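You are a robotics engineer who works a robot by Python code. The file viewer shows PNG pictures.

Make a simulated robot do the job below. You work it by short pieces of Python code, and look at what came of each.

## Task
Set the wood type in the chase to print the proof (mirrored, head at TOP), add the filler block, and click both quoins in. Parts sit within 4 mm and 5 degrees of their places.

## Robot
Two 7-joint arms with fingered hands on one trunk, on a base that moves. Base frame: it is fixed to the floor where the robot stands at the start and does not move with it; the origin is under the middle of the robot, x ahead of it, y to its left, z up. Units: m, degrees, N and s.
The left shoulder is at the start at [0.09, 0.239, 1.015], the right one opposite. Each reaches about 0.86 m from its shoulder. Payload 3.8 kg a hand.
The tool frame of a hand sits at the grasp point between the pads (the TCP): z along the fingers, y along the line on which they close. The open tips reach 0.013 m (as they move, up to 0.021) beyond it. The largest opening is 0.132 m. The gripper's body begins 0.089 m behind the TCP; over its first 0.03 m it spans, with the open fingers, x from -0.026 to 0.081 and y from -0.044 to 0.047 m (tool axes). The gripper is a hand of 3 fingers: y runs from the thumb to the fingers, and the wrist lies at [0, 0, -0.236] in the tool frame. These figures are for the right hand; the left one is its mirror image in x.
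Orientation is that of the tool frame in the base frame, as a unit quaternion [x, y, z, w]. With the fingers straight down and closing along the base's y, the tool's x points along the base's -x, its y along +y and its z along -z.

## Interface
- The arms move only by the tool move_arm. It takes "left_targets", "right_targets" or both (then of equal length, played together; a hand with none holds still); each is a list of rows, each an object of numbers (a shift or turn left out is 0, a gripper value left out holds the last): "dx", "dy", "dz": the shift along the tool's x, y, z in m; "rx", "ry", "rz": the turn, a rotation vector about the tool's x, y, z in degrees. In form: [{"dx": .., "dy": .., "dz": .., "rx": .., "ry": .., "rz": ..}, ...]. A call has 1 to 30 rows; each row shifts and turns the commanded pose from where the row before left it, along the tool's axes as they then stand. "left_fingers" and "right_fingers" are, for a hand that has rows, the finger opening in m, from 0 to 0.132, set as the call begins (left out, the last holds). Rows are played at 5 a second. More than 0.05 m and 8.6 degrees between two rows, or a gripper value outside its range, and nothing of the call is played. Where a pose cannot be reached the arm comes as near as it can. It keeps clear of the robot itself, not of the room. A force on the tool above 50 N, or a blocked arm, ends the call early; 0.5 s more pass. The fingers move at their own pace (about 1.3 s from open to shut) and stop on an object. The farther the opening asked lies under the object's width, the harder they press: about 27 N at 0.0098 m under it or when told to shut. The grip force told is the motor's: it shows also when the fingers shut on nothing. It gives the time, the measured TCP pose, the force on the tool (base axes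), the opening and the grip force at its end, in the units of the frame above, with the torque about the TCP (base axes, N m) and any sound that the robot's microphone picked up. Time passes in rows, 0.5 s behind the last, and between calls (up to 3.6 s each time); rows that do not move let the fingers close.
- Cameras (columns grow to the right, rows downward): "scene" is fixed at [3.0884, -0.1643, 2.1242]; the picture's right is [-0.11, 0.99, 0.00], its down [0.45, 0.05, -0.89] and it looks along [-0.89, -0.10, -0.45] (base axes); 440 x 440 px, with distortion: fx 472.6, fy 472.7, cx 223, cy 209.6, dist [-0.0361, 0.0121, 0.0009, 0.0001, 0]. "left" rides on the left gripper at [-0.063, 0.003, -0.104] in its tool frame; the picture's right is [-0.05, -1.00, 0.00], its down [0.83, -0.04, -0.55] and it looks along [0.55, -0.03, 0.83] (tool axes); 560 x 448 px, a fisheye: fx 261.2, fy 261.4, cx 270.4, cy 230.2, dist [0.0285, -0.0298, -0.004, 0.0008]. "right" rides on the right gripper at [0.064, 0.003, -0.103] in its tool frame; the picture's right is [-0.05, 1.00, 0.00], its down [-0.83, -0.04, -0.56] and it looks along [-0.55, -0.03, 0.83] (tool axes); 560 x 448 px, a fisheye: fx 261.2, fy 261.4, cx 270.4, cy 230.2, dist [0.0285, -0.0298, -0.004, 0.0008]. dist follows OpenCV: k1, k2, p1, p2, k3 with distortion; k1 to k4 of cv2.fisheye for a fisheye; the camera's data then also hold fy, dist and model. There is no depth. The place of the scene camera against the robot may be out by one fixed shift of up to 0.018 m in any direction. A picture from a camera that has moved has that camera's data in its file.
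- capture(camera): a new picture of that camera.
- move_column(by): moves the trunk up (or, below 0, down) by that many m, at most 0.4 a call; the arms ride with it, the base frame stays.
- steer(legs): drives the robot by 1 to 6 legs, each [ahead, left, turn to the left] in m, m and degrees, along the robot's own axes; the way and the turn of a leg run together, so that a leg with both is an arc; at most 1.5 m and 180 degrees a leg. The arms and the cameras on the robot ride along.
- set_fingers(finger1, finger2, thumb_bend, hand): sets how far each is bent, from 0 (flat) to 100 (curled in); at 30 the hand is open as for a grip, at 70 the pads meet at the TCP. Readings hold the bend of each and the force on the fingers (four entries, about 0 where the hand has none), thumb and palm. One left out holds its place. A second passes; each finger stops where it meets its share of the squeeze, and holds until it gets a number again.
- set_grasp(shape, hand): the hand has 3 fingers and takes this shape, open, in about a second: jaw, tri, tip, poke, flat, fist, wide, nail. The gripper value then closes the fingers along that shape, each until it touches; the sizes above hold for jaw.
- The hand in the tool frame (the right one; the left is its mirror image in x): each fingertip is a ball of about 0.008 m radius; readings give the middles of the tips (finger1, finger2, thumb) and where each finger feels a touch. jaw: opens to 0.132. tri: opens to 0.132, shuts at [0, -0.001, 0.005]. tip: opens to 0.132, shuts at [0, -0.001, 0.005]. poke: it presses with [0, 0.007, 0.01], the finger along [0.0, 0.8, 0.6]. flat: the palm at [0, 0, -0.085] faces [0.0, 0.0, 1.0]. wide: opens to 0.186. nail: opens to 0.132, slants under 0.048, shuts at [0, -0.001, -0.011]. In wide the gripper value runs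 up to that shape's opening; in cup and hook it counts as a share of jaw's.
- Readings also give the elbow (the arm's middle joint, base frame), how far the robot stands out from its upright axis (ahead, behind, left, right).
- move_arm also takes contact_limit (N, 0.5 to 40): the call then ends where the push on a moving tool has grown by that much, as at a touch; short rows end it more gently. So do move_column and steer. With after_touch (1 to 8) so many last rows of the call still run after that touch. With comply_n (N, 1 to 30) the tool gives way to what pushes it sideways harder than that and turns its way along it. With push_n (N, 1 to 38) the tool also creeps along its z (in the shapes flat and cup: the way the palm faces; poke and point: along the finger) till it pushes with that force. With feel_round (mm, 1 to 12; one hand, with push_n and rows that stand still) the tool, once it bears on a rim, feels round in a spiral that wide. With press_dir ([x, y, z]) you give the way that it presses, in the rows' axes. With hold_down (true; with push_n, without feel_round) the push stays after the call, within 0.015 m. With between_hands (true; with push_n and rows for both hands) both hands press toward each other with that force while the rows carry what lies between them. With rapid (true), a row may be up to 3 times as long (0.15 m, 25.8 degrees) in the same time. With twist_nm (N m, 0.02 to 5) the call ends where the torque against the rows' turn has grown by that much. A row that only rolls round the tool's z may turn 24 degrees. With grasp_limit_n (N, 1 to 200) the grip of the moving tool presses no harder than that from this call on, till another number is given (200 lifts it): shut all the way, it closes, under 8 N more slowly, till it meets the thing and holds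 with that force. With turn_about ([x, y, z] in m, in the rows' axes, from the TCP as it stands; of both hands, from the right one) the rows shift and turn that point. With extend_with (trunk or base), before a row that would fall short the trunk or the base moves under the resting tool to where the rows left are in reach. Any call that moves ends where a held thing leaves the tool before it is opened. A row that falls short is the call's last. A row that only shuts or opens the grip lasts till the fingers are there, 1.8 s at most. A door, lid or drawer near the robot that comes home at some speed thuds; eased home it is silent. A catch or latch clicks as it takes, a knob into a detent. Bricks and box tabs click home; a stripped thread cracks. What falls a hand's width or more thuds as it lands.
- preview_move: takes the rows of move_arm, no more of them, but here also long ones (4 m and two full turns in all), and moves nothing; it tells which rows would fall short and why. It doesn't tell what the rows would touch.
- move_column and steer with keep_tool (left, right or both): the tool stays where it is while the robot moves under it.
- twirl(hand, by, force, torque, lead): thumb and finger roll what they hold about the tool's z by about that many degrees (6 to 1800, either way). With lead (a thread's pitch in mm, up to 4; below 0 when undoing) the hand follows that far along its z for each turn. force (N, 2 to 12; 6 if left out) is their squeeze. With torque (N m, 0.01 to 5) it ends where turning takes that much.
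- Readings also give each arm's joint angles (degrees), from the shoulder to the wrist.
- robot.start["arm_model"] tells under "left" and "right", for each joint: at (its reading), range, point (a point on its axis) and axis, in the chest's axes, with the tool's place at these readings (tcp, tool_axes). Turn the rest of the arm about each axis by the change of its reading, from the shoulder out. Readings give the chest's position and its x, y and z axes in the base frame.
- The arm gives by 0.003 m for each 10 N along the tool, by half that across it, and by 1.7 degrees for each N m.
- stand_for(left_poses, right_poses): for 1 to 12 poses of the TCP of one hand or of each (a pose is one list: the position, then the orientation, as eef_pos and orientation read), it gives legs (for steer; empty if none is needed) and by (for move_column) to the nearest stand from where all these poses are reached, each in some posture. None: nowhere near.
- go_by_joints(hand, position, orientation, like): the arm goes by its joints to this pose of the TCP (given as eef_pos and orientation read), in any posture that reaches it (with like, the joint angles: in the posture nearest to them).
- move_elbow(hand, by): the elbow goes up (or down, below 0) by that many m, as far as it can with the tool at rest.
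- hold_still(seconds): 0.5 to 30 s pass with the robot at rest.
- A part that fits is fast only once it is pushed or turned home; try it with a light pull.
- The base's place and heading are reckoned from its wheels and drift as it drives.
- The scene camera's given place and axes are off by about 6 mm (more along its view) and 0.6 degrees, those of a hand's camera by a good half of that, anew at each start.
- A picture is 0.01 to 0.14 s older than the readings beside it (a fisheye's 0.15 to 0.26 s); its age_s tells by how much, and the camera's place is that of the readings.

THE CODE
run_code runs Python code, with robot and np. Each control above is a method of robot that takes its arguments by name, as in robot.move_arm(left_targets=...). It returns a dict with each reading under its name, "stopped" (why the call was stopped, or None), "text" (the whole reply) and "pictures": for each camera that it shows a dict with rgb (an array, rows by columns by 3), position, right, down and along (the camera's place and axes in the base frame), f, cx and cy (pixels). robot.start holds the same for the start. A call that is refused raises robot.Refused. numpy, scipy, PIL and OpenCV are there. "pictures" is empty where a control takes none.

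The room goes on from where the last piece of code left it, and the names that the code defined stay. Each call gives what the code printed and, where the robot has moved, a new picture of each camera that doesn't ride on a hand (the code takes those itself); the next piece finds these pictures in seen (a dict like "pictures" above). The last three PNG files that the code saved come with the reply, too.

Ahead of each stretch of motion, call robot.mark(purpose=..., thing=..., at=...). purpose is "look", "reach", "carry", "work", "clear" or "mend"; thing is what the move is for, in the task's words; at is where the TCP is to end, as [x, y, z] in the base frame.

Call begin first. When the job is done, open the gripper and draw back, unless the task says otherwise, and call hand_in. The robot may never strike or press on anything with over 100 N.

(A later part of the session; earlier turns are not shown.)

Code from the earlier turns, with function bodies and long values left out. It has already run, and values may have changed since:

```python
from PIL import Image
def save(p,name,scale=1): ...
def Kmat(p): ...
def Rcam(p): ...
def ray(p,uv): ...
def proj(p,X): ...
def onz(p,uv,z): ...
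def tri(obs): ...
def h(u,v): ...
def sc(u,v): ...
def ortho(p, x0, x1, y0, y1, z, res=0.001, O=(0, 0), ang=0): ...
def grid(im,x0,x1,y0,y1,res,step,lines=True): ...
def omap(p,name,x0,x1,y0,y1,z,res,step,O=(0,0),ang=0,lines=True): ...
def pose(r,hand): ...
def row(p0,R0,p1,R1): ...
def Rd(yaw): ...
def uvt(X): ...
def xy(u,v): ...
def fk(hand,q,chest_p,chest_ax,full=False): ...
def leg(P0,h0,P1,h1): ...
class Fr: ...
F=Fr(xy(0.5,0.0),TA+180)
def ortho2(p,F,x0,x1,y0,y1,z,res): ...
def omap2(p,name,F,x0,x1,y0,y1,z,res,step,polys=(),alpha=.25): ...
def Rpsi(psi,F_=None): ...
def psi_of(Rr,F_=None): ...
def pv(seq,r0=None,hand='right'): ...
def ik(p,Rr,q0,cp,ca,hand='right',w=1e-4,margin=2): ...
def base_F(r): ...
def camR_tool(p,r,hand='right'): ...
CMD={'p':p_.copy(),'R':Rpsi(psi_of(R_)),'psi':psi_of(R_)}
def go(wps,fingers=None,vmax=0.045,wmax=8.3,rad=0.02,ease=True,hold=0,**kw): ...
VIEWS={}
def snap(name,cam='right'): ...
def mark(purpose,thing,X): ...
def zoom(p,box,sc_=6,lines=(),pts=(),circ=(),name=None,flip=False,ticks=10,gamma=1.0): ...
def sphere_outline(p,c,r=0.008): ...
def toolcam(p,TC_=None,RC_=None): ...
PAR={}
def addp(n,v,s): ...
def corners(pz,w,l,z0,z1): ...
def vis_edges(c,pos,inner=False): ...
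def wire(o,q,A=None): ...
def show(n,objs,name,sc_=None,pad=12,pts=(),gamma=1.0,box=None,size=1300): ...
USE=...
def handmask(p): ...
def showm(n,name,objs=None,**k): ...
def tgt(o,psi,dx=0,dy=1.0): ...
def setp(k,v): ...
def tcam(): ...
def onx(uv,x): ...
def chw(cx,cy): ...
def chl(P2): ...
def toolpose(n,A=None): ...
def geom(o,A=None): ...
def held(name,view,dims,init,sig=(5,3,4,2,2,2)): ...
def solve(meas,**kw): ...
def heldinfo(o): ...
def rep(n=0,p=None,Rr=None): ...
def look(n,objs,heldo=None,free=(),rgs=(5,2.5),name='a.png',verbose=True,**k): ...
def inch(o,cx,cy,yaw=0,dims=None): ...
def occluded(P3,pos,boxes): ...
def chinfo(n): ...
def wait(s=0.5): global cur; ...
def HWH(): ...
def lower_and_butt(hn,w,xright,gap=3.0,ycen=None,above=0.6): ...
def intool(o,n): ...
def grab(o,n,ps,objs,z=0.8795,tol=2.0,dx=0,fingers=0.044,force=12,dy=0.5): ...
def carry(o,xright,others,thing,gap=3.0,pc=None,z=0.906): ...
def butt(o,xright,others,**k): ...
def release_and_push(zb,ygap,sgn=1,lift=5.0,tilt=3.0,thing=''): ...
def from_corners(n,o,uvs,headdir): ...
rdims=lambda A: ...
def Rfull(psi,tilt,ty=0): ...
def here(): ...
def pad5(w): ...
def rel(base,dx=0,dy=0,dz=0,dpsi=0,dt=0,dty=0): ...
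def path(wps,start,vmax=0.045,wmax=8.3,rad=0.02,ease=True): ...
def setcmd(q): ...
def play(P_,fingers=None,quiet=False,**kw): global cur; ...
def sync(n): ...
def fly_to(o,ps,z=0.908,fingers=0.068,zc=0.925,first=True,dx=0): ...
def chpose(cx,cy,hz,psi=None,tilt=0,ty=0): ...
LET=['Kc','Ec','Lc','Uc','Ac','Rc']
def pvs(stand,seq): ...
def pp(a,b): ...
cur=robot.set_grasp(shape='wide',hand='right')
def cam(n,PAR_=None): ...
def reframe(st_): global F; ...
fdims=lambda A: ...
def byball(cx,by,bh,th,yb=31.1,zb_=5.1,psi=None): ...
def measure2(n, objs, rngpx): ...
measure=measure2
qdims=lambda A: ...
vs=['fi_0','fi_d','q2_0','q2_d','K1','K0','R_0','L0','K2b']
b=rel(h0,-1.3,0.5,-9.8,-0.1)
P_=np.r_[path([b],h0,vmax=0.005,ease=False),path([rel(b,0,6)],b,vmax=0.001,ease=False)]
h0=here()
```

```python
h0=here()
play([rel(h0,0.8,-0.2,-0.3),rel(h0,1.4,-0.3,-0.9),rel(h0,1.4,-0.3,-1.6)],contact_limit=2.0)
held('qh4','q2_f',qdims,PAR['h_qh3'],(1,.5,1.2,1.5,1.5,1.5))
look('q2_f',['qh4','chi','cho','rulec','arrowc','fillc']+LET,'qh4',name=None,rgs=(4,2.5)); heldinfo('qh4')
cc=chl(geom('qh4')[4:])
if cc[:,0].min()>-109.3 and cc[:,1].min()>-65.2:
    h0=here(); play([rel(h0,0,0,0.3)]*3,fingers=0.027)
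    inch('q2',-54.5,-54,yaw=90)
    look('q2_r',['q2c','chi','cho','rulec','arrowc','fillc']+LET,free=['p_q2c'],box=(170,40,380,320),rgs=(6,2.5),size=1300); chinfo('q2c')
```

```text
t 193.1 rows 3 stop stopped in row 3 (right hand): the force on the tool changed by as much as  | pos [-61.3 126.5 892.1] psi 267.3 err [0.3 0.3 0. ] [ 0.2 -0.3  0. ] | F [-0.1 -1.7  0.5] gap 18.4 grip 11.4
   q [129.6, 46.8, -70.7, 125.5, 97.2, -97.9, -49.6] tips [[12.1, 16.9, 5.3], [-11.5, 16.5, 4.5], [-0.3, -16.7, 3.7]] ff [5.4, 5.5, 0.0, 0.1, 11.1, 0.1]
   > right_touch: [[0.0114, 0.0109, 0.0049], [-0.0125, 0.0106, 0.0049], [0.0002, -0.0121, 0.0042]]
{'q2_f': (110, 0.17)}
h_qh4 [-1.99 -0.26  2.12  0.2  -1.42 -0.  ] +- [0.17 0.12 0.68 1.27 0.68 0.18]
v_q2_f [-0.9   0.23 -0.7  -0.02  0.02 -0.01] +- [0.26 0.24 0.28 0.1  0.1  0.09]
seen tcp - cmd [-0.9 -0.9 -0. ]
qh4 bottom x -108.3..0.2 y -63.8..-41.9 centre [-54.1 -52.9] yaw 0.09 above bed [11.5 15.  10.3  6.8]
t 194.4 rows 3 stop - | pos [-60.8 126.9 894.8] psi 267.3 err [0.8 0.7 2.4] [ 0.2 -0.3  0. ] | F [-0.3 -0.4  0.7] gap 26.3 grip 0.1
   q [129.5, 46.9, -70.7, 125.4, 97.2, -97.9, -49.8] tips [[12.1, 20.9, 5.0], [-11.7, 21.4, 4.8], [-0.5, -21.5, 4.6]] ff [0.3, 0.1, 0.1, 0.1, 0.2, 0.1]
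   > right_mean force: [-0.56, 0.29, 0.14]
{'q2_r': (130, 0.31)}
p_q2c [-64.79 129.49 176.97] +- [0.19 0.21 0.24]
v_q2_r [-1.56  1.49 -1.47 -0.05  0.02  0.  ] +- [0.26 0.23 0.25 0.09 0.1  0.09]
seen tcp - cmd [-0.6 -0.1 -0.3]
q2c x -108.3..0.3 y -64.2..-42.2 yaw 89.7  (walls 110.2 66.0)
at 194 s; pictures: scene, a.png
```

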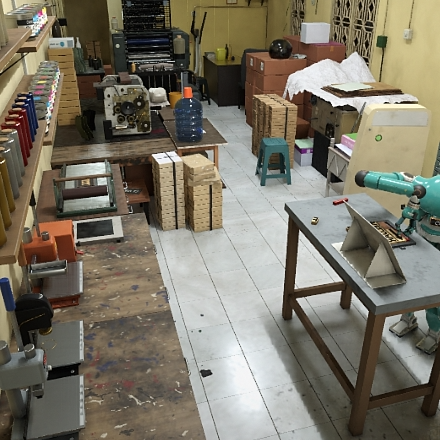

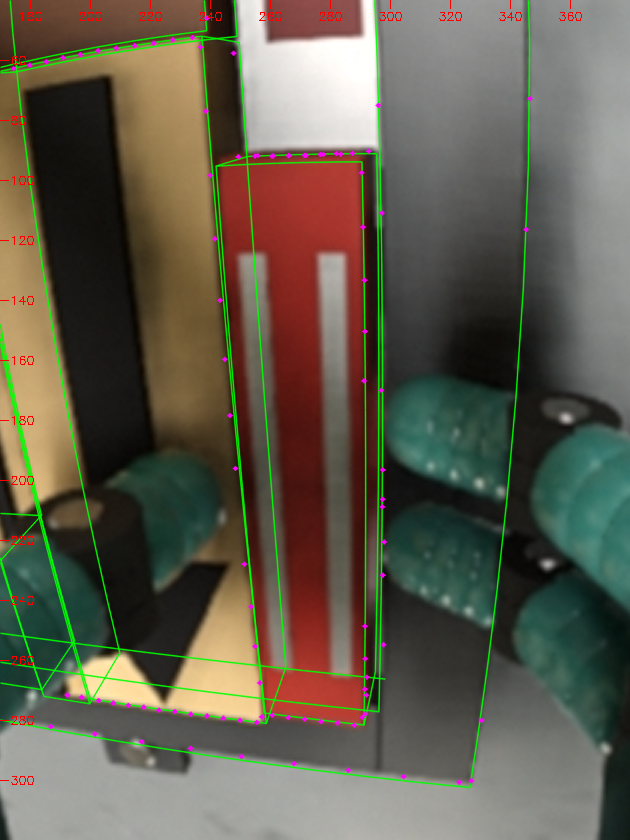

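```python
sync('q2_r'); pc=here()[3]
kw=dict(yb=8.2,zb_=5.0,psi=pc)
mark('work','the first quoin',byball(-54.3,-54,26,11,**kw))
h0=here(); play([rel(h0,0,0,5),rel(h0,0,1,10)],quiet=True)
play([byball(-54.2,-58,33,11.5,**kw),byball(-54.2,-54.2,32,11,**kw),byball(-54.2,-54.2,30,11,**kw)],fingers=0.0,grasp_limit_n=25)
play([byball(-54.3,-54.2,hh,11,**kw) for hh in np.arange(28.5,13,-1.3)],contact_limit=18)
print(cur['text'])
look('q2_p',['q2c','chi','cho','rulec','arrowc','fillc']+LET,free=['p_q2c'],box=(170,40,380,320),rgs=(6,2.5),size=1300); chinfo('q2c')
```

```text
t 196.2 rows 3 stop - | pos [-64.4 137.4 899.5] psi 267.0 err [0.4 1.8 0.5] [ 0.2 -0.   0.4] | F [-0.5 -0.4 -0.4] gap 4.4 grip 0.1
   q [129.3, 47.7, -69.9, 122.9, 98.3, -98.4, -52.5] tips [[11.9, 8.7, 4.8], [-12.1, 9.4, 5.1], [-0.4, -12.1, 3.7]] ff [0.1, 0.0, 0.1, 0.0, 0.1, 0.0]
t 199.3 rows 12 stop stopped in row 12 (right hand): the force on the tool changed by as much as | pos [-65.8 135.4 894.8] psi 267.0 err [-1.  -0.2  0. ] [ 0.5 -0.5  0.3] | F [-1.4 -0.1  4.2] gap 0.0 grip 16.7
   q [128.7, 47.5, -70.0, 123.6, 97.0, -97.9, -51.9] tips [[11.2, 0.7, 4.0], [-12.2, 1.1, 3.9], [0.0, -2.6, 2.0]] ff [0.0, 0.1, 0.1, 0.0, 0.1, 0.1]
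   > heard: snap
time: 199.3
left_eef_pos: [1.1331, 0.8316, 1.065]
left_orientation: [0.403, 0.915, -0.001, 0.0]
left_contact_force: [-0.3, -0.1, -0.5]
left_ft_torque: [-0.02, 0.01, -0.01]
left_finger_gap: 0.1316
left_finger_force: 0.0
left_shape: jaw
left_bend: [30.0, 30.0, 30.0]
left_finger forces: [0.1, 0.0, 0.0, 0.0, 0.0, 0.1]
left_fingertips: [[-0.0122, 0.0737, 0.0052], [0.012, 0.0739, 0.0049], [-0.0005, -0.0748, 0.0038]]
left_joint angles: [66.7, 132.3, -11.8, 106.3, -47.1, 103.7, -66.7]
left_elbow: [1.0168, 1.0975, 1.213]
right_eef_pos: [0.8417, 0.5037, 0.8948]
right_orientation: [-0.167, 0.981, -0.098, 0.022]
right_contact_force: [1.3, 0.6, 4.2]
right_ft_torque: [-0.03, 0.02, 0.01]
right_finger_gap: 0.0
right_finger_force: 16.7
right_shape: wide
right_bend: [73.0, 73.0, 72.0]
right_finger forces: [0.0, 0.1, 0.1, 0.0, 0.1, 0.1]
right_fingertips: [[0.0112, 0.0007, 0.004], [-0.0122, 0.0011, 0.0039], [0.0, -0.0026, 0.002]]
right_joint angles: [128.7, 47.5, -70.0, 123.6, 97.0, -97.9, -51.9]
right_elbow: [0.6449, 0.3074, 1.1102]
right joints allow a turn about the tool's z of: [230.0, -120.0]
trunk travel left (down, up): [-0.326, 0.156]
robot x, y, heading: [0.5971, 0.8158, -47.3]
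stands out: [0.471, 0.284, 0.575, 0.371]
chest position: [0.6328, 0.7775, 1.0249]
chest axes: [[0.5796, -0.6329, -0.5133], [0.7374, 0.6755, -0.0002], [0.3469, -0.3784, 0.8582]]
heard: snap
stopped in row 12 (right hand): the force on the tool changed by as much as was asked; the commanded pose now lies on the row's line, as far along as the tool got
{'q2_p': (113, 0.28)}
p_q2c [-65.59 127.77 177.3 ] +- [0.18 0.23 0.27]
v_q2_p [-0.72  1.16 -1.48 -0.06  0.02  0.05] +- [0.26 0.24 0.24 0.09 0.1  0.09]
seen tcp - cmd [-1.3 -1.  -0.8]
q2c x -108.9..-0.4 y -65.8..-44.1 yaw -89.9  (walls 110.2 66.0)
at 199 s; pictures: scene, a.png
```

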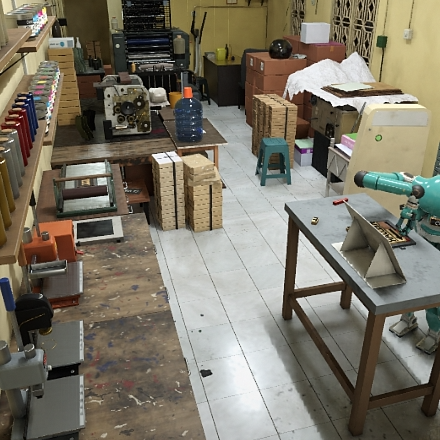

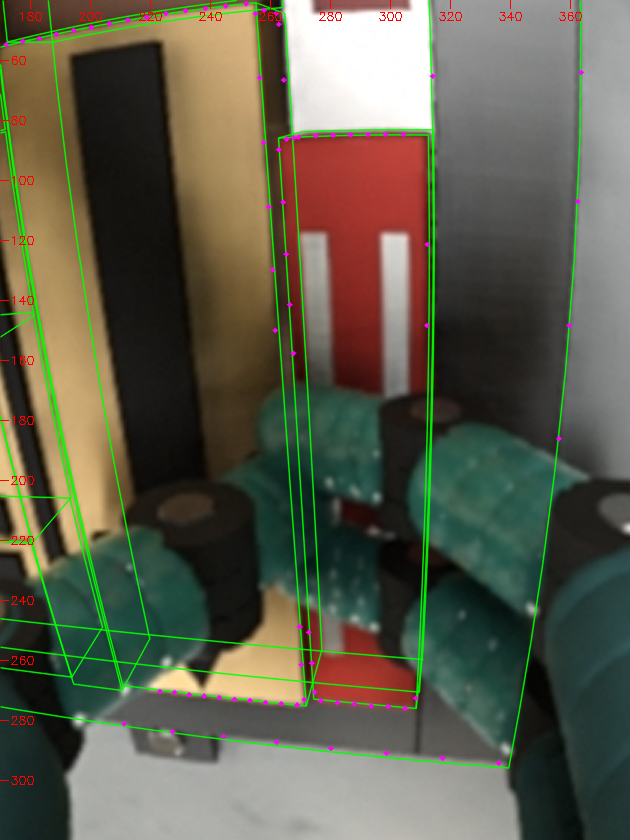

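```python
sync('q2_p')
ps=PAR['p_q1'][2]+90; g=tgt('q1',ps,0,0.6)
mark('reach','the second quoin',(*g,0.878))
h0=here(); a=rel(h0,0,0,8); play([a],quiet=True)
P_=path([(a[0]+0.004,a[1],0.926,a[3]-2,7),(g[0]-0.015,g[1]-0.002,0.922,ps+2,-1.8),(*g,0.903,ps,-1.8)],a,rad=0.02)
play(np.r_[P_,[P_[-1]]*3],fingers=0.036)
look('q1_0',['q1','B','F'],free=['p_q1'],box=(60,0,520,400),rgs=(6,4,2.5))
```

```text
t 203.3 rows 16 stop - | pos [419.2 214.4 902.6] psi 193.6 err [ 3.3 -0.1 -0.4] [ 0.1 -0.3  0.2] | F [-0.2 -0.4  0.1] gap 35.9 grip 0.0
   q [110.4, 139.1, -79.0, 118.9, 112.2, -87.9, -77.4] tips [[12.1, 26.0, 6.3], [-12.8, 25.9, 5.1], [0.0, -27.1, 4.1]] ff [0.0, 0.0, 0.0, 0.0, 0.0, 0.1]
   > right_mean force: [-0.01, -0.48, -0.18]
{'q1_0': (76, 0.25)}
p_q1 [415.5  214.04 103.92] +- [0.9  0.8  0.21]
v_q1_0 [-0.21 -0.74 -0.2  -0.01 -0.06 -0.05] +- [1.02 0.81 0.46 0.1  0.08 0.1 ]
seen tcp - cmd [ 1.4  0.6 -1.5]
at 203 s; pictures: scene, a.png
```

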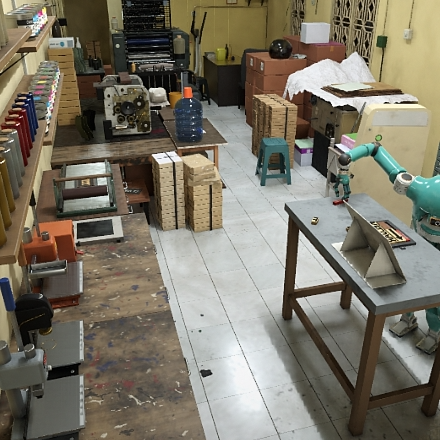

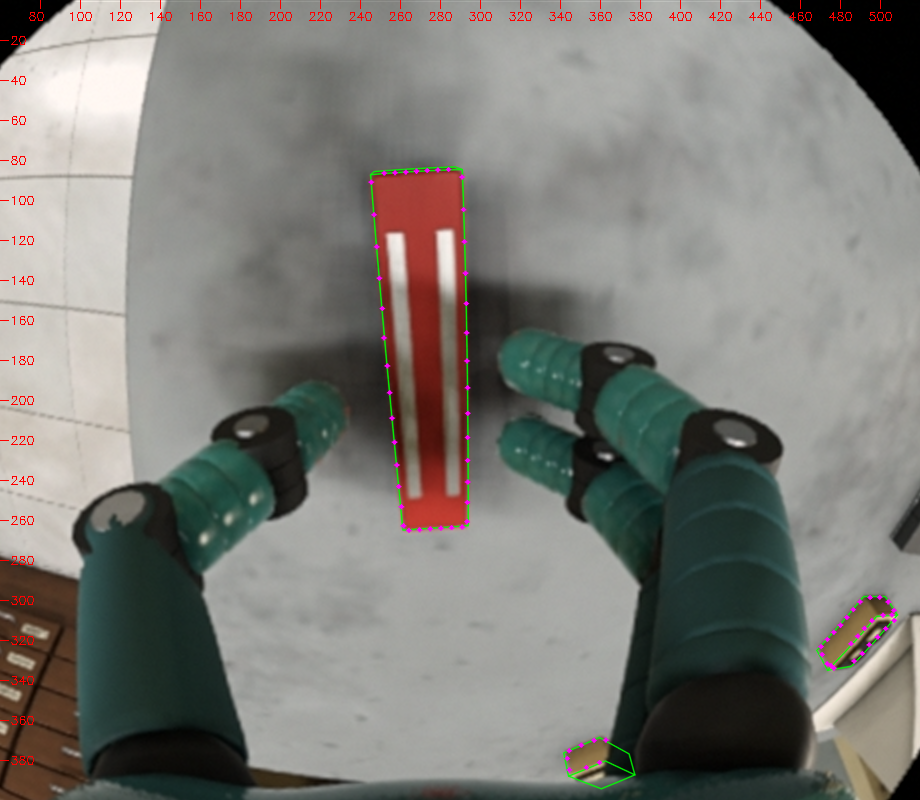

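```python
def pv6(seq):
    p,Rr=CMD['p'],CMD['R']; rows=[]
    for w in seq:
        w=pad5(w); p1=F.w(list(w[:3])); R1_=Rfull(*w[3:]); rows.append(row(p,Rr,p1,R1_)); p,Rr=p1,R1_
    print(robot.preview_move(right_targets=rows)['text'].split('\n')[0])
sync('q1_0'); ps=PAR['p_q1'][2]+90; g=tgt('q1',ps,0,0.5)
for th in [6,9,12]:
    pv6([(*g,0.878,ps,-1.8),(*g,0.918,ps,-1.8),chpose(55,-58,55,tilt=th),chpose(55,-57,26,tilt=th)])
    q,ep,er=ik(F.w(chpose(55,-57,26)[:3]),Rfull(267.2,th),np.array([120,70,-62,140,100,-99,-57.]),cur['chest position'],cur['chest axes'],margin=0); print(q.round(1),ep)
go([(*g,0.899,ps,-1.8),(*g,0.8783,ps,-1.8)],vmax=0.007,rad=0.003,hold=2)
look('q1_d',['q1','B'],verbose=False,box=(130,40,520,340),size=900); print(intool('q1','q1_d').round(1), toolpose('q1_d')[0])
```

```text
every row is in reach
[120.5  66.6 -61.1 140.6 105.5 -96.9 -54.2] 1.8351729300143832e-09
every row is in reach
[121.7  65.4 -61.8 142.2 103.7 -97.9 -51.5] 2.7233520393565843e-09
right hand would fall short: row 3, 4 (row 3: joint 4, 6 at its end (1 is at the shoulder); short by 0.144 m and 28.0 degrees; another posture of the arm reaches the last pose; with extend_with the robot looks for a place from which the rows are in reach)
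[122.9  64.  -62.6 143.8 101.9 -99.2 -48.8] 3.883599218544684e-09
t 204.8 rows 7 stop - | pos [415.2 214.1 877.4] psi 193.6 err [ 0.2  0.2 -0.9] [ 0.2 -0.2  0.3] | F [-0.1 -1.  -0.4] gap 35.9 grip 0.0
   q [109.2, 139.0, -82.3, 121.0, 110.5, -83.4, -76.8] tips [[12.1, 26.0, 6.3], [-12.8, 25.9, 5.1], [0.0, -27.1, 4.1]] ff [0.1, 0.1, 0.0, 0.1, 0.0, 0.0]
   > right_mean force: [0.12, 0.09, 0.1]
seen tcp - cmd [-0.9  0.1 -0.3]
[ 0.4 -1.4  0.7] [0.4141 0.2141 0.878 ]
at 205 s; pictures: scene, a.png
```

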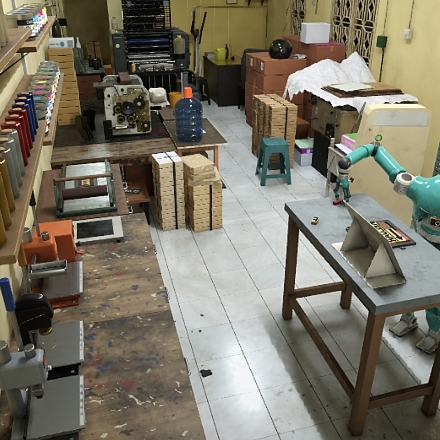

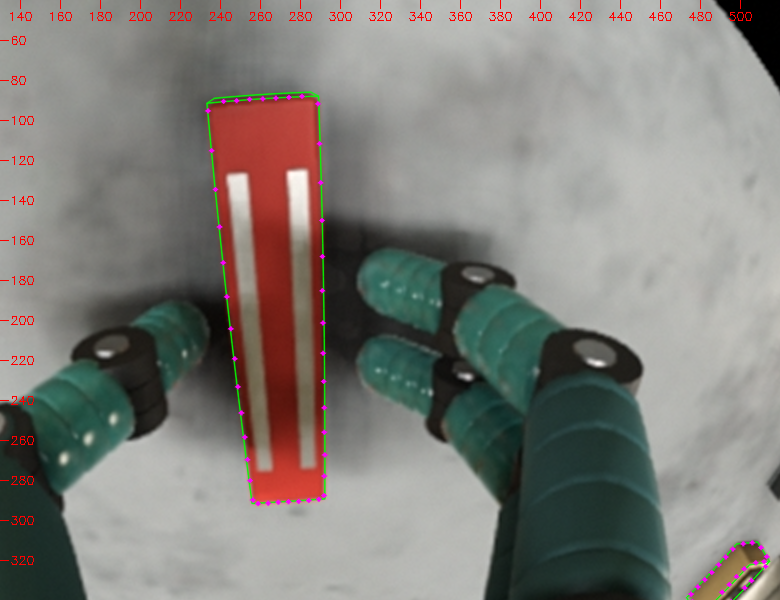

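```python
go([here()],fingers=0.012,grasp_limit_n=12,hold=2)
held('qk','q1_g',qdims,(0.4,-0.1,0.8,1.8,0,0),(2,.7,1.2,1.5,1.5,2))
look('q1_g',['qk','B'],'qk',box=(130,60,450,320),size=900,name='b.png')
if min(cur['right_finger forces'][:2])>2 and PAR['h_qk'][2]<2.5:
    pc=PAR['p_ch'][2]+180; t=chw(57-PAR['h_qk'][0],-56.3); mark('carry','the second quoin',(*t,0.89)); h_=here()
    wp=[(h_[0],h_[1],0.918,h_[3]+2,-1.8),(0.2,0.165,0.924,240,1),(t[0]+0.012,t[1]+0.003,0.92,pc-1,6),(*t,0.903,pc,7)]
    pv6(wp); go(wp,hold=3,rad=0.025)
    held('qk1','q1_c',qdims,PAR['h_qk'],(1,.5,1.2,1.5,1.5,1.5))
    CH=['chi','cho','rulec','arrowc','fillc','q2c']+LET
    look('q1_c',['qk1']+CH,'qk1',box=(40,0,500,390),rgs=(7,4,2.5)); heldinfo('qk1'); print(chl(geom('qk1')).round(1))
```

```text
t 206.0 rows 3 stop - | pos [415.2 214.3 877.2] psi 193.8 err [ 0.1  0.4 -1.1] [ 0.1 -0.4  0.1] | F [ 0.  -0.2  0.5] gap 20.5 grip 11.6
   q [109.2, 139.0, -82.3, 121.0, 110.5, -83.4, -76.8] tips [[12.2, 16.7, 5.5], [-12.6, 16.0, 5.2], [0.2, -17.2, 2.9]] ff [4.6, 4.5, 0.0, 0.0, 9.0, 0.1]
   > right_mean force: [-0.19, 0.01, 0.0]
   > right_touch: [[0.0108, 0.0106, 0.0043], [-0.0123, 0.0108, 0.0039], [0.0005, -0.0102, 0.0036]]
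{'q1_g': (62, 0.18)}
h_qk [ 0.4   0.2   0.33  1.87  0.03 -0.64] +- [0.14 0.1  0.54 1.28 0.54 0.15]
v_q1_g [ 0.02 -0.09  0.8  -0.01 -0.05 -0.01] +- [1.16 0.82 0.78 0.12 0.1  0.1 ]
seen tcp - cmd [-0.8  1.  -1. ]
every row is in reach
t 208.9 rows 14 stop - | pos [ 45.9 121.  902.9] psi 267.2 err [ 0.4 -0.1 -0.1] [ 0.3 -0.3 -0. ] | F [-0.4  0.6 -0.8] gap 20.4 grip 12.1
   q [126.6, 69.1, -64.2, 140.4, 108.1, -95.2, -55.8] tips [[12.2, 16.7, 5.5], [-12.6, 16.0, 5.2], [0.2, -17.2, 2.9]] ff [4.6, 4.6, 0.1, 0.0, 8.9, 0.0]
   > right_mean force: [0.21, 0.04, -0.88]
   > right_touch: [[0.0112, 0.011, 0.0044], [-0.0117, 0.0112, 0.0036], [0.0004, -0.0112, 0.0027]]
{'q1_c': (151, 0.34)}
h_qk1 [ 0.63  0.11  0.65  1.09 -0.36 -0.97] +- [0.2  0.11 0.62 1.28 0.65 0.17]
v_q1_c [-0.17  0.59 -1.58 -0.09  0.12  0.03] +- [0.29 0.31 0.31 0.1  0.09 0.06]
seen tcp - cmd [ 1.1  0.3 -0.9]
qk1 bottom x 3.6..112.5 y -65.2..-41.8 centre [ 58.1 -53.5] yaw 1.06 above bed [23.2 24.1 21.  20. ]
[[112.3 -44.2]
 [  3.8 -46.4]
 [  4.2 -67.7]
 [112.7 -65.5]
 [112.1 -41.8]
 [  3.6 -43.9]
 [  4.  -65.2]
 [112.5 -63.1]]
at 209 s; pictures: scene, b.png, a.png
```

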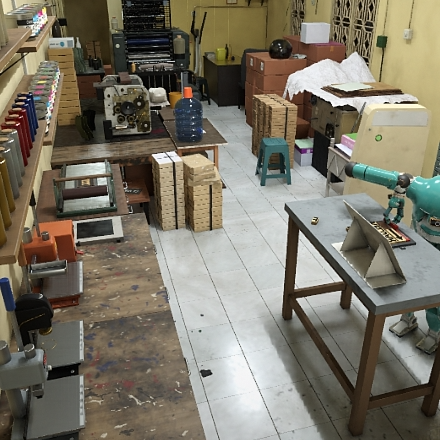

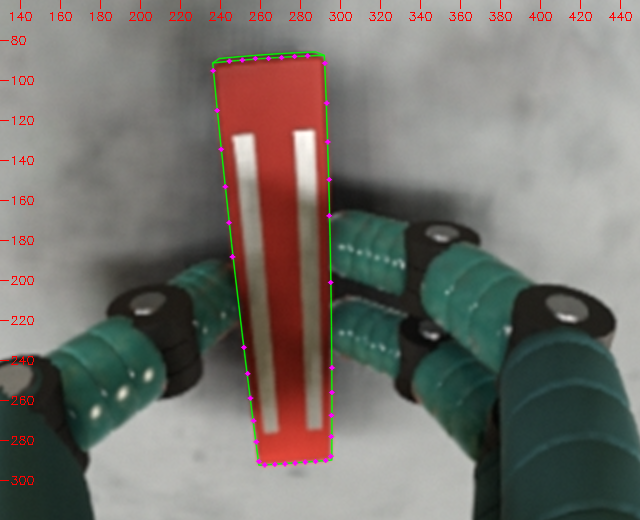

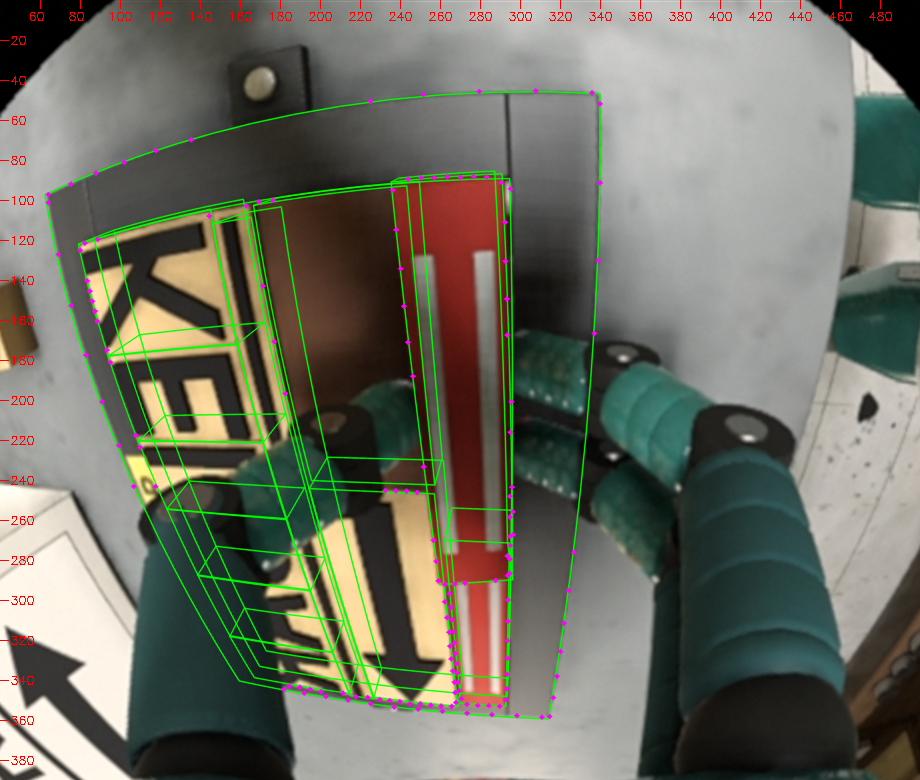

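```python
sync('q1_c'); h0=here()
b=rel(h0,-1.0,-0.8,-7.3,-1.0)
P_=np.r_[path([b],h0,vmax=0.004,ease=False),path([rel(b,-6)],b,vmax=0.001,ease=False)]
play(P_,contact_limit=2.0)
held('qk2','q1_b',qdims,PAR['h_qk1'],(1,.5,1.2,1.5,1.5,1.5))
look('q1_b',['qk2']+CH,'qk2',box=(170,40,380,370),rgs=(4,2.5),size=1400); heldinfo('qk2'); print(chl(geom('qk2')).round(1))
```

```text
t 210.8 rows 8 stop stopped in row 7 (right hand): the force on the tool changed by as much as  | pos [ 43.3 121.3 895.4] psi 266.5 err [0.  0.5 0.6] [ 0.2 -0.2 -0.3] | F [ 1.3  0.1 -0.2] gap 20.4 grip 12.1
   q [125.8, 68.0, -65.0, 140.7, 106.7, -94.7, -54.0] tips [[12.2, 16.7, 5.5], [-12.6, 16.0, 5.2], [0.2, -17.2, 2.9]] ff [4.6, 4.4, 0.0, 0.1, 9.2, 0.1]
   > right_touch: [[0.0119, 0.0102, 0.0042], [-0.0117, 0.0111, 0.004], [0.0002, -0.0107, 0.0038]]
{'q1_b': (149, 0.32)}
h_qk2 [ 0.38  0.03  0.5   1.03 -0.24 -0.51] +- [0.15 0.12 0.68 1.35 0.69 0.19]
v_q1_b [-0.91  0.79 -1.07 -0.06  0.05  0.01] +- [0.27 0.29 0.29 0.09 0.09 0.06]
seen tcp - cmd [-0.1 -0.6 -0.3]
qk2 bottom x 0.3..108.8 y -65.7..-44.1 centre [ 54.6 -54.9] yaw -0.23 above bed [15.7 16.6 13.6 12.6]
[[109.  -46.8]
 [  0.5 -46.5]
 [  0.4 -67.8]
 [108.9 -68.1]
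 [108.8 -44.4]
 [  0.4 -44.1]
 [  0.3 -65.4]
 [108.8 -65.7]]
at 211 s; pictures: scene, a.png
```

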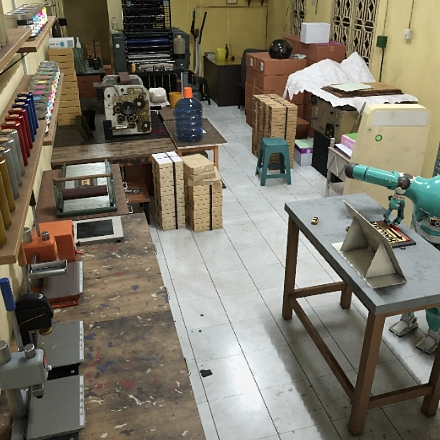

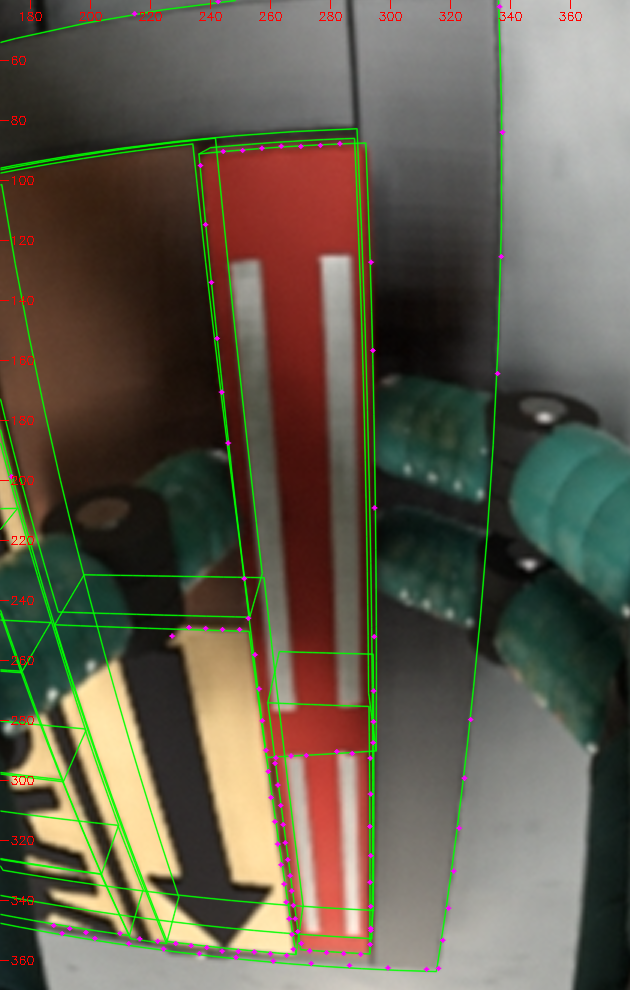

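```python
sync('q1_b'); h0=here()
play([rel(h0,0.3,0.9,-0.5,0.1),rel(h0,0.4,1.3,-1.5,0.15),rel(h0,0.4,1.3,-2.7,0.15),rel(h0,0.4,1.3,-3.7,0.15),rel(h0,0.4,1.3,-4.7,0.15),rel(h0,0.4,1.3,-5.7,0.15)],contact_limit=2.0)
held('qk3','q1_e',qdims,PAR['h_qk2'],(1,.5,1.2,1.5,1.5,1.5))
look('q1_e',['qk3']+CH,'qk3',box=(170,40,380,370),rgs=(4,2.5),size=1400); heldinfo('qk3'); print(chl(geom('qk3')).round(1))
```

```text
t 212.0 rows 6 stop stopped in row 4 (right hand): the force on the tool changed by as much as  | pos [ 42.8 121.8 894.5] psi 266.5 err [-0.7  0.8  0.5] [ 0.3 -0.3 -0. ] | F [-0.6 -0.1 -2.2] gap 19.8 grip 11.7
   q [125.6, 68.1, -65.1, 140.6, 106.4, -94.7, -54.3] tips [[12.2, 16.7, 5.5], [-12.1, 16.7, 4.1], [0.2, -17.2, 2.9]] ff [4.3, 5.6, 0.1, 0.1, 9.2, 0.1]
   > right_touch: [[0.0107, 0.0118, 0.0053], [-0.012, 0.0107, 0.0033], [-0.0007, -0.0111, 0.0032]]
{'q1_e': (151, 0.34)}
h_qk3 [ 0.   -0.04  0.96  0.67  0.32 -1.09] +- [0.15 0.12 0.69 1.44 0.7  0.19]
v_q1_e [-0.56  0.07  0.07 -0.04 -0.03  0.01] +- [0.26 0.31 0.29 0.09 0.09 0.07]
seen tcp - cmd [-0.4  0.3 -0.3]
qk3 bottom x -0.1..108.6 y -64.7..-42.7 centre [ 54.2 -53.7] yaw 0.38 above bed [15.1 14.7 11.7 12.1]
[[108.4 -45. ]
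 [ -0.1 -45.7]
 [  0.  -67. ]
 [108.5 -66.4]
 [108.4 -42.7]
 [ -0.1 -43.4]
 [  0.1 -64.7]
 [108.6 -64. ]]
at 212 s; pictures: scene, a.png
```

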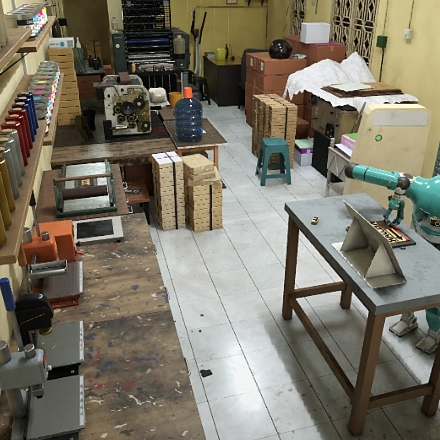

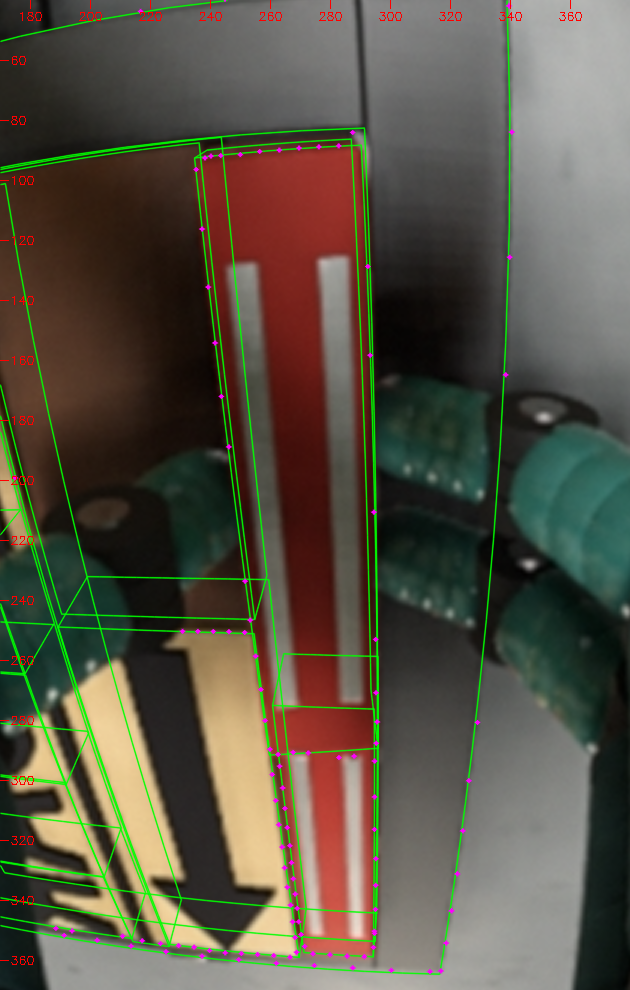

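```python
sync('q1_e'); h0=here()
play([rel(h0,0.6,-0.3,-0.6,-0.2),rel(h0,0.8,-0.4,-1.6,-0.3),rel(h0,0.8,-0.4,-2.6,-0.3),rel(h0,0.8,-0.4,-3.4,-0.3)],contact_limit=3.5)
held('qk4','q1_f',qdims,PAR['h_qk3'],(1,.5,1.2,1.5,1.5,1.5))
look('q1_f',['qk4']+CH,'qk4',box=(170,40,380,370),rgs=(4,2.5),size=1400); heldinfo('qk4'); print(chl(geom('qk4')).round(1))
```

```text
t 213.1 rows 4 stop - | pos [ 44.8 122.7 890.5] psi 266.0 err [0.9 1.9 0.2] [ 0.2 -0.1  0.2] | F [-0.4 -0.  -0.7] gap 19.7 grip 12.1
   q [125.2, 68.2, -65.3, 140.9, 106.0, -94.6, -53.6] tips [[12.2, 16.7, 5.5], [-12.1, 16.7, 4.1], [0.2, -17.2, 2.9]] ff [4.2, 5.9, 0.0, 0.0, 9.5, 0.0]
   > right_touch: [[0.0111, 0.0101, 0.0044], [-0.012, 0.0106, 0.0035], [0.0001, -0.0108, 0.0039]]
{'q1_f': (151, 0.32)}
h_qk4 [ 0.32 -0.07  0.27  0.15 -1.82 -1.07] +- [0.14 0.12 0.67 1.37 0.71 0.18]
v_q1_f [-0.61  1.04  1.15 -0.06 -0.03 -0.01] +- [0.26 0.28 0.27 0.09 0.09 0.06]
seen tcp - cmd [0.3 0.1 1.6]
qk4 bottom x 0.8..109.3 y -65.1..-43.4 centre [ 55.  -54.2] yaw -0.07 above bed [11.8 15.4 12.7  9. ]
[[109.9 -45.6]
 [  1.4 -45.9]
 [  1.4 -67.2]
 [109.8 -66.9]
 [109.3 -43.4]
 [  0.8 -43.7]
 [  0.8 -65.1]
 [109.2 -64.7]]
at 213 s; pictures: scene, a.png
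```

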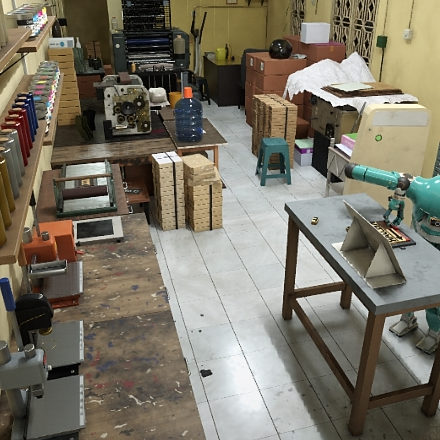

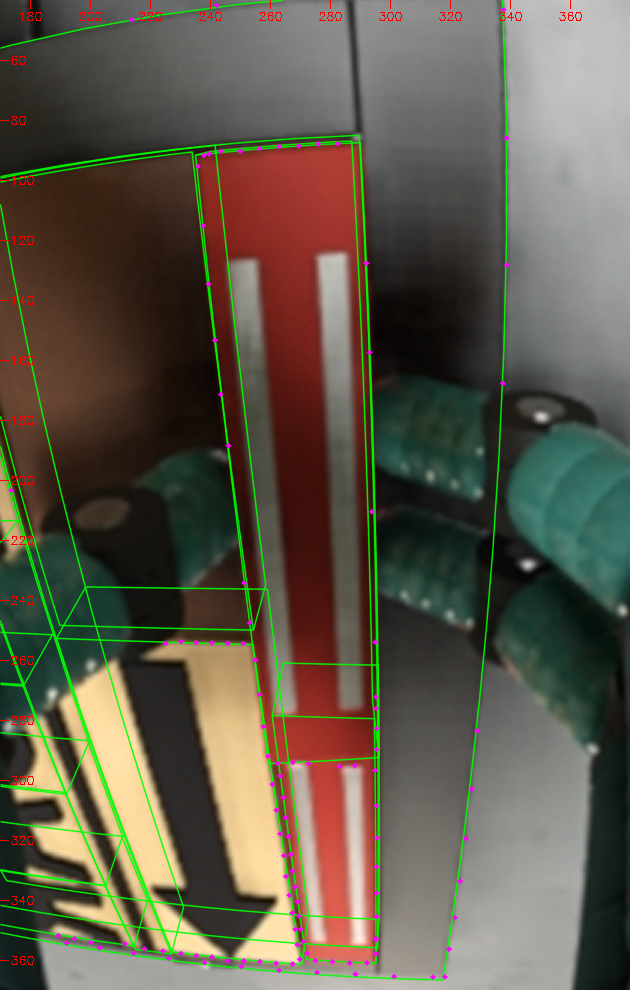

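```python
ims=[zoom(VIEWS[n],(245,255,305,330),7,gamma=0.7) for n in ['q1_b','q1_e','q1_f']]
ims2=[zoom(VIEWS[n],(230,70,305,110),6,gamma=0.6)[:, :420] for n in ['q1_b','q1_e','q1_f']]
Image.fromarray(np.concatenate([np.concatenate(ims,1),np.concatenate(ims2,1)],0)).save('a.png')
pl=snap('L3','left'); pl['stand']=3
zoom(pl,(480,60,560,230),7,name='b.png',gamma=0.8)
for n in ['q1_c','q1_b','q1_e','q1_f']:
    c=geom({'q1_c':'qk1','q1_b':'qk2','q1_e':'qk3','q1_f':'qk4'}[n]); print(n,(toolpose(n)[0][2]*1000-862.54).round(1),(c[:,2]*1000-862.54).round(1))
```

```text
q1_c 39.6 [40.  41.  37.8 36.9 23.2 24.1 21.  20. ]
q1_b 32.0 [32.5 33.5 30.4 29.4 15.7 16.6 13.5 12.6]
q1_e 31.2 [31.9 31.6 28.6 29.  15.1 14.7 11.7 12.1]
q1_f 29.4 [28.7 32.3 29.6 25.9 11.8 15.4 12.7  9. ]
at 213 s; pictures: a.png, b.png
```

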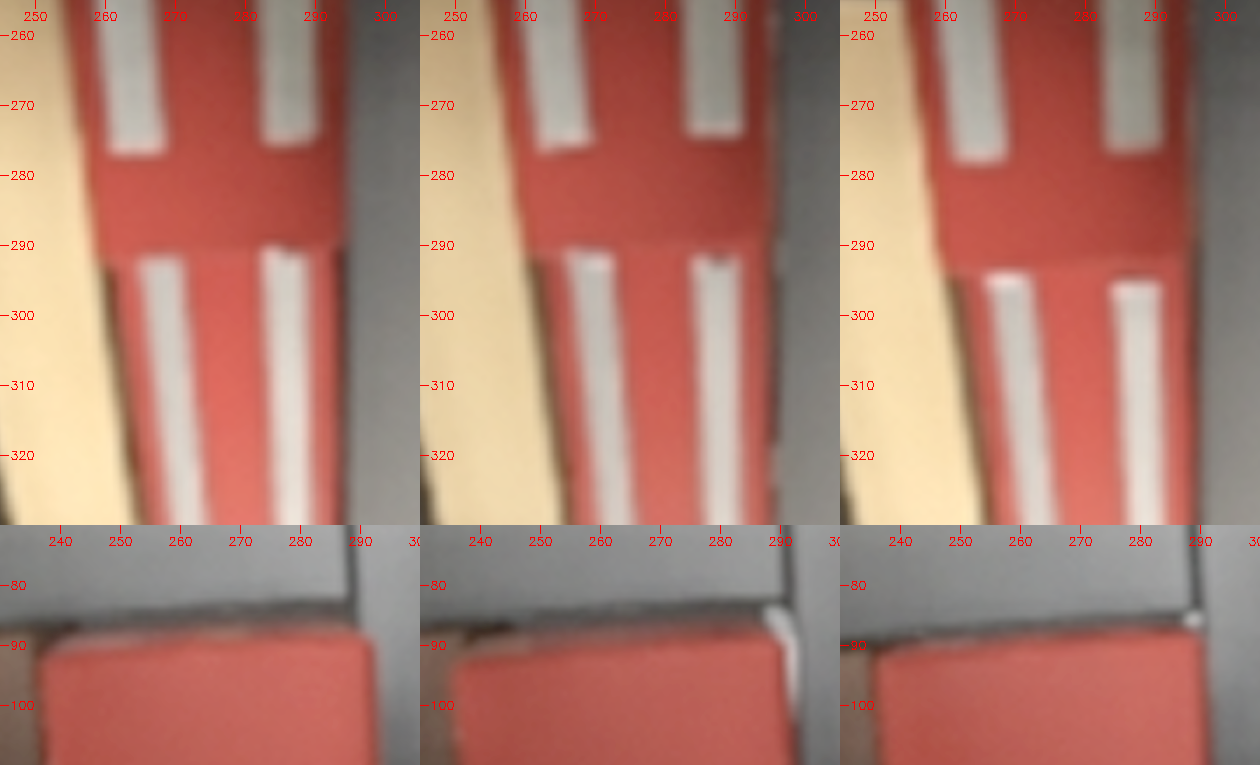

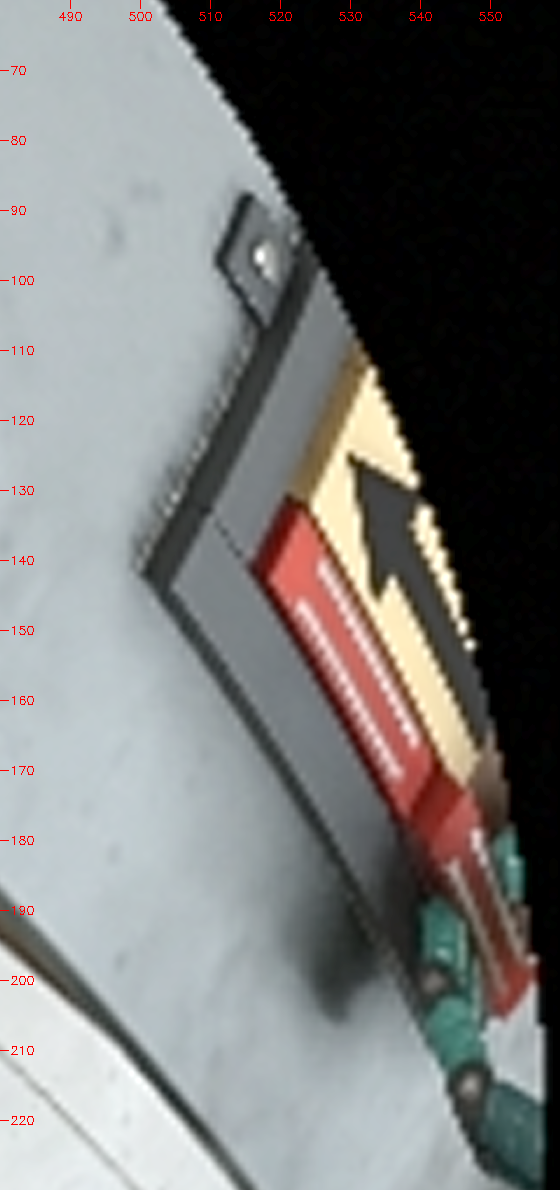

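```python
sync('q1_f'); h0=here(); play([rel(h0,0,0,0.2)]*3,fingers=0.027)
inch('q1',55,-54.5,yaw=90)
look('q1_r',['q1c']+CH,free=['p_q1c'],box=(170,40,380,370),rgs=(6,2.5),size=1400); chinfo('q1c')
pl=snap('L4','left'); pl['stand']=3
zoom(pl,(480,100,560,220),8,name='b.png',gamma=0.8)
```

```text
t 214.5 rows 3 stop - | pos [ 44.8 122.7 890.9] psi 266.0 err [ 0.6  1.8 -1.2] [ 0.2 -0.1  0.2] | F [ 0.4  0.2 -0.2] gap 27.3 grip 0.1
   q [125.3, 68.1, -65.2, 140.9, 106.1, -94.6, -53.6] tips [[11.7, 21.6, 5.5], [-11.8, 20.9, 5.0], [0.1, -23.4, 4.2]] ff [0.0, 0.2, 0.0, 0.1, 0.1, 0.0]
   > right_mean force: [0.41, -0.06, 0.71]
{'q1_r': (169, 0.29)}
p_q1c [ 44.62 123.06 176.71] +- [0.21 0.15 0.22]
v_q1_r [-0.6   1.03 -0.2  -0.06  0.01 -0.01] +- [0.25 0.26 0.26 0.09 0.09 0.06]
seen tcp - cmd [-0.   0.1 -1.2]
q1c x 1.3..110.0 y -65.6..-43.1 yaw 89.5  (walls 110.2 66.0)
at 215 s; pictures: scene, a.png, b.png
```

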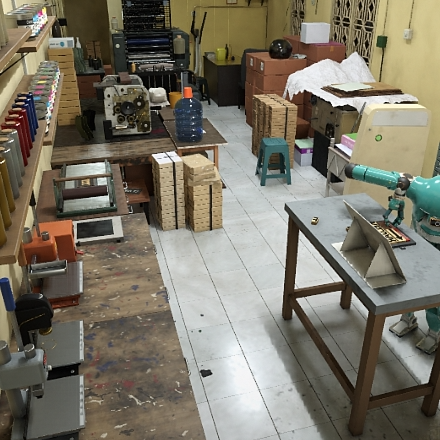

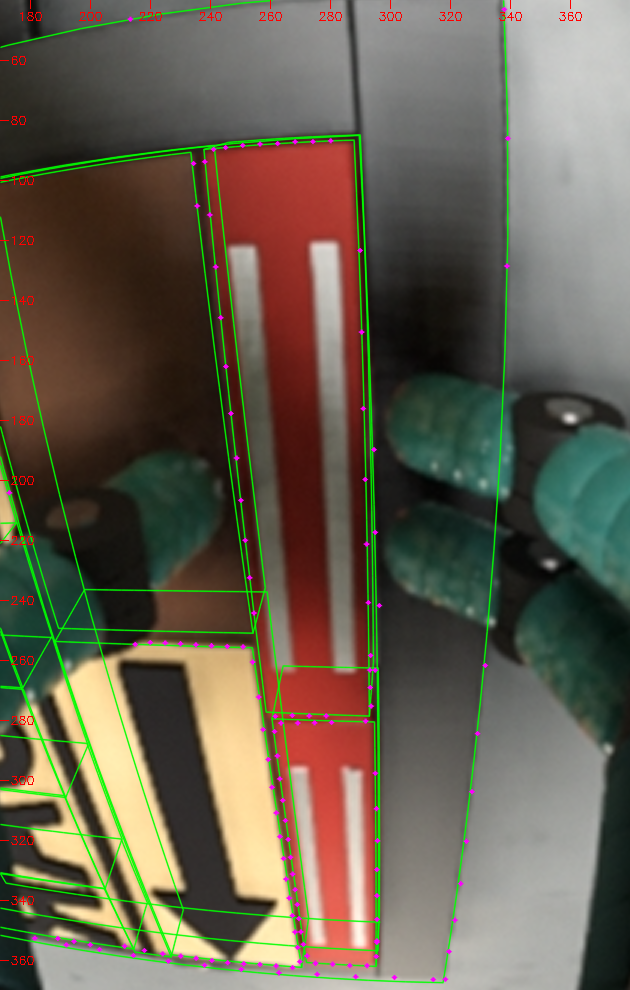

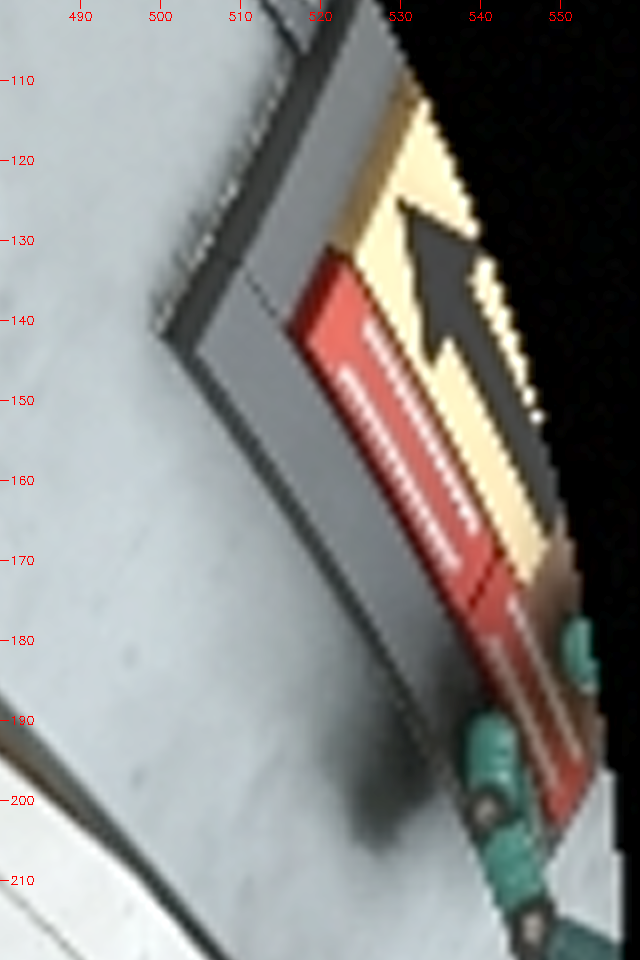

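```python
sync('q1_r'); pc=PAR['p_ch'][2]+180
kw=dict(yb=1.5,zb_=4.0,psi=pc)
mark('work','the second quoin',byball(55,-54.8,25,7,**kw))
h0=here(); play([rel(h0,0,0,4),rel(h0,0,0.5,8)],quiet=True)
play([byball(55,-55,33,7,**kw),byball(55,-55,32,7,**kw),byball(55,-55,30,7,**kw)],fingers=0.0,grasp_limit_n=25)
play([byball(55,-55,hh,7,**kw) for hh in np.arange(28.7,13,-1.2)],contact_limit=18)
print([l for l in cur['text'].split('\n') if 'heard' in l or 'stopped' in l])
look('q1_p',['q1c']+CH,free=['p_q1c'],box=(170,40,380,370),rgs=(6,2.5),size=1400); chinfo('q1c')
```

```text
t 216.3 rows 3 stop - | pos [ 44.7 124.3 897.9] psi 267.0 err [0.7 0.9 1.2] [ 0.1 -0.3  0.2] | F [ 0.3 -1.6  1.8] gap 9.8 grip 0.1
   q [125.5, 68.6, -64.4, 140.2, 107.0, -95.1, -55.5] tips [[11.8, 13.8, 4.5], [-11.5, 13.7, 4.9], [-0.5, -11.9, 4.4]] ff [2.8, 0.3, 0.0, 0.0, 0.1, 0.0]
   > right_touch: [[0.0119, 0.0135, 0.0138], -, -]
t 218.9 rows 14 stop stopped in row 9 (right hand): the force on the tool changed by as much as  | pos [ 43.9 116.8 893.9] psi 267.6 err [0. 0. 0.] [-0.6  0.1 -0.4] | F [ 0.9 -7.6  2.8] gap 4.1 grip 25.5
   q [125.0, 67.8, -64.5, 140.6, 107.1, -94.7, -54.9] tips [[12.5, 8.4, 3.7], [-11.8, 8.2, 2.8], [-0.3, 5.7, -4.0]] ff [0.1, 0.0, 0.1, 0.1, 0.0, 0.1]
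   > heard: snap
['heard: snap', "stopped in row 9 (right hand): the force on the tool changed by as much as was asked; the commanded pose now lies on the row's line, as far along as the tool got"]
{'q1_p': (147, 0.27)}
p_q1c [ 44.41 123.61 177.14] +- [0.23 0.19 0.25]
v_q1_p [-0.47 -1.5  -1.42 -0.06  0.04 -0.05] +- [0.29 0.28 0.29 0.09 0.09 0.06]
seen tcp - cmd [-0.   0.1 -1. ]
q1c x 1.1..109.7 y -64.7..-42.9 yaw 89.9  (walls 110.2 66.0)
at 219 s; pictures: scene, a.png
```

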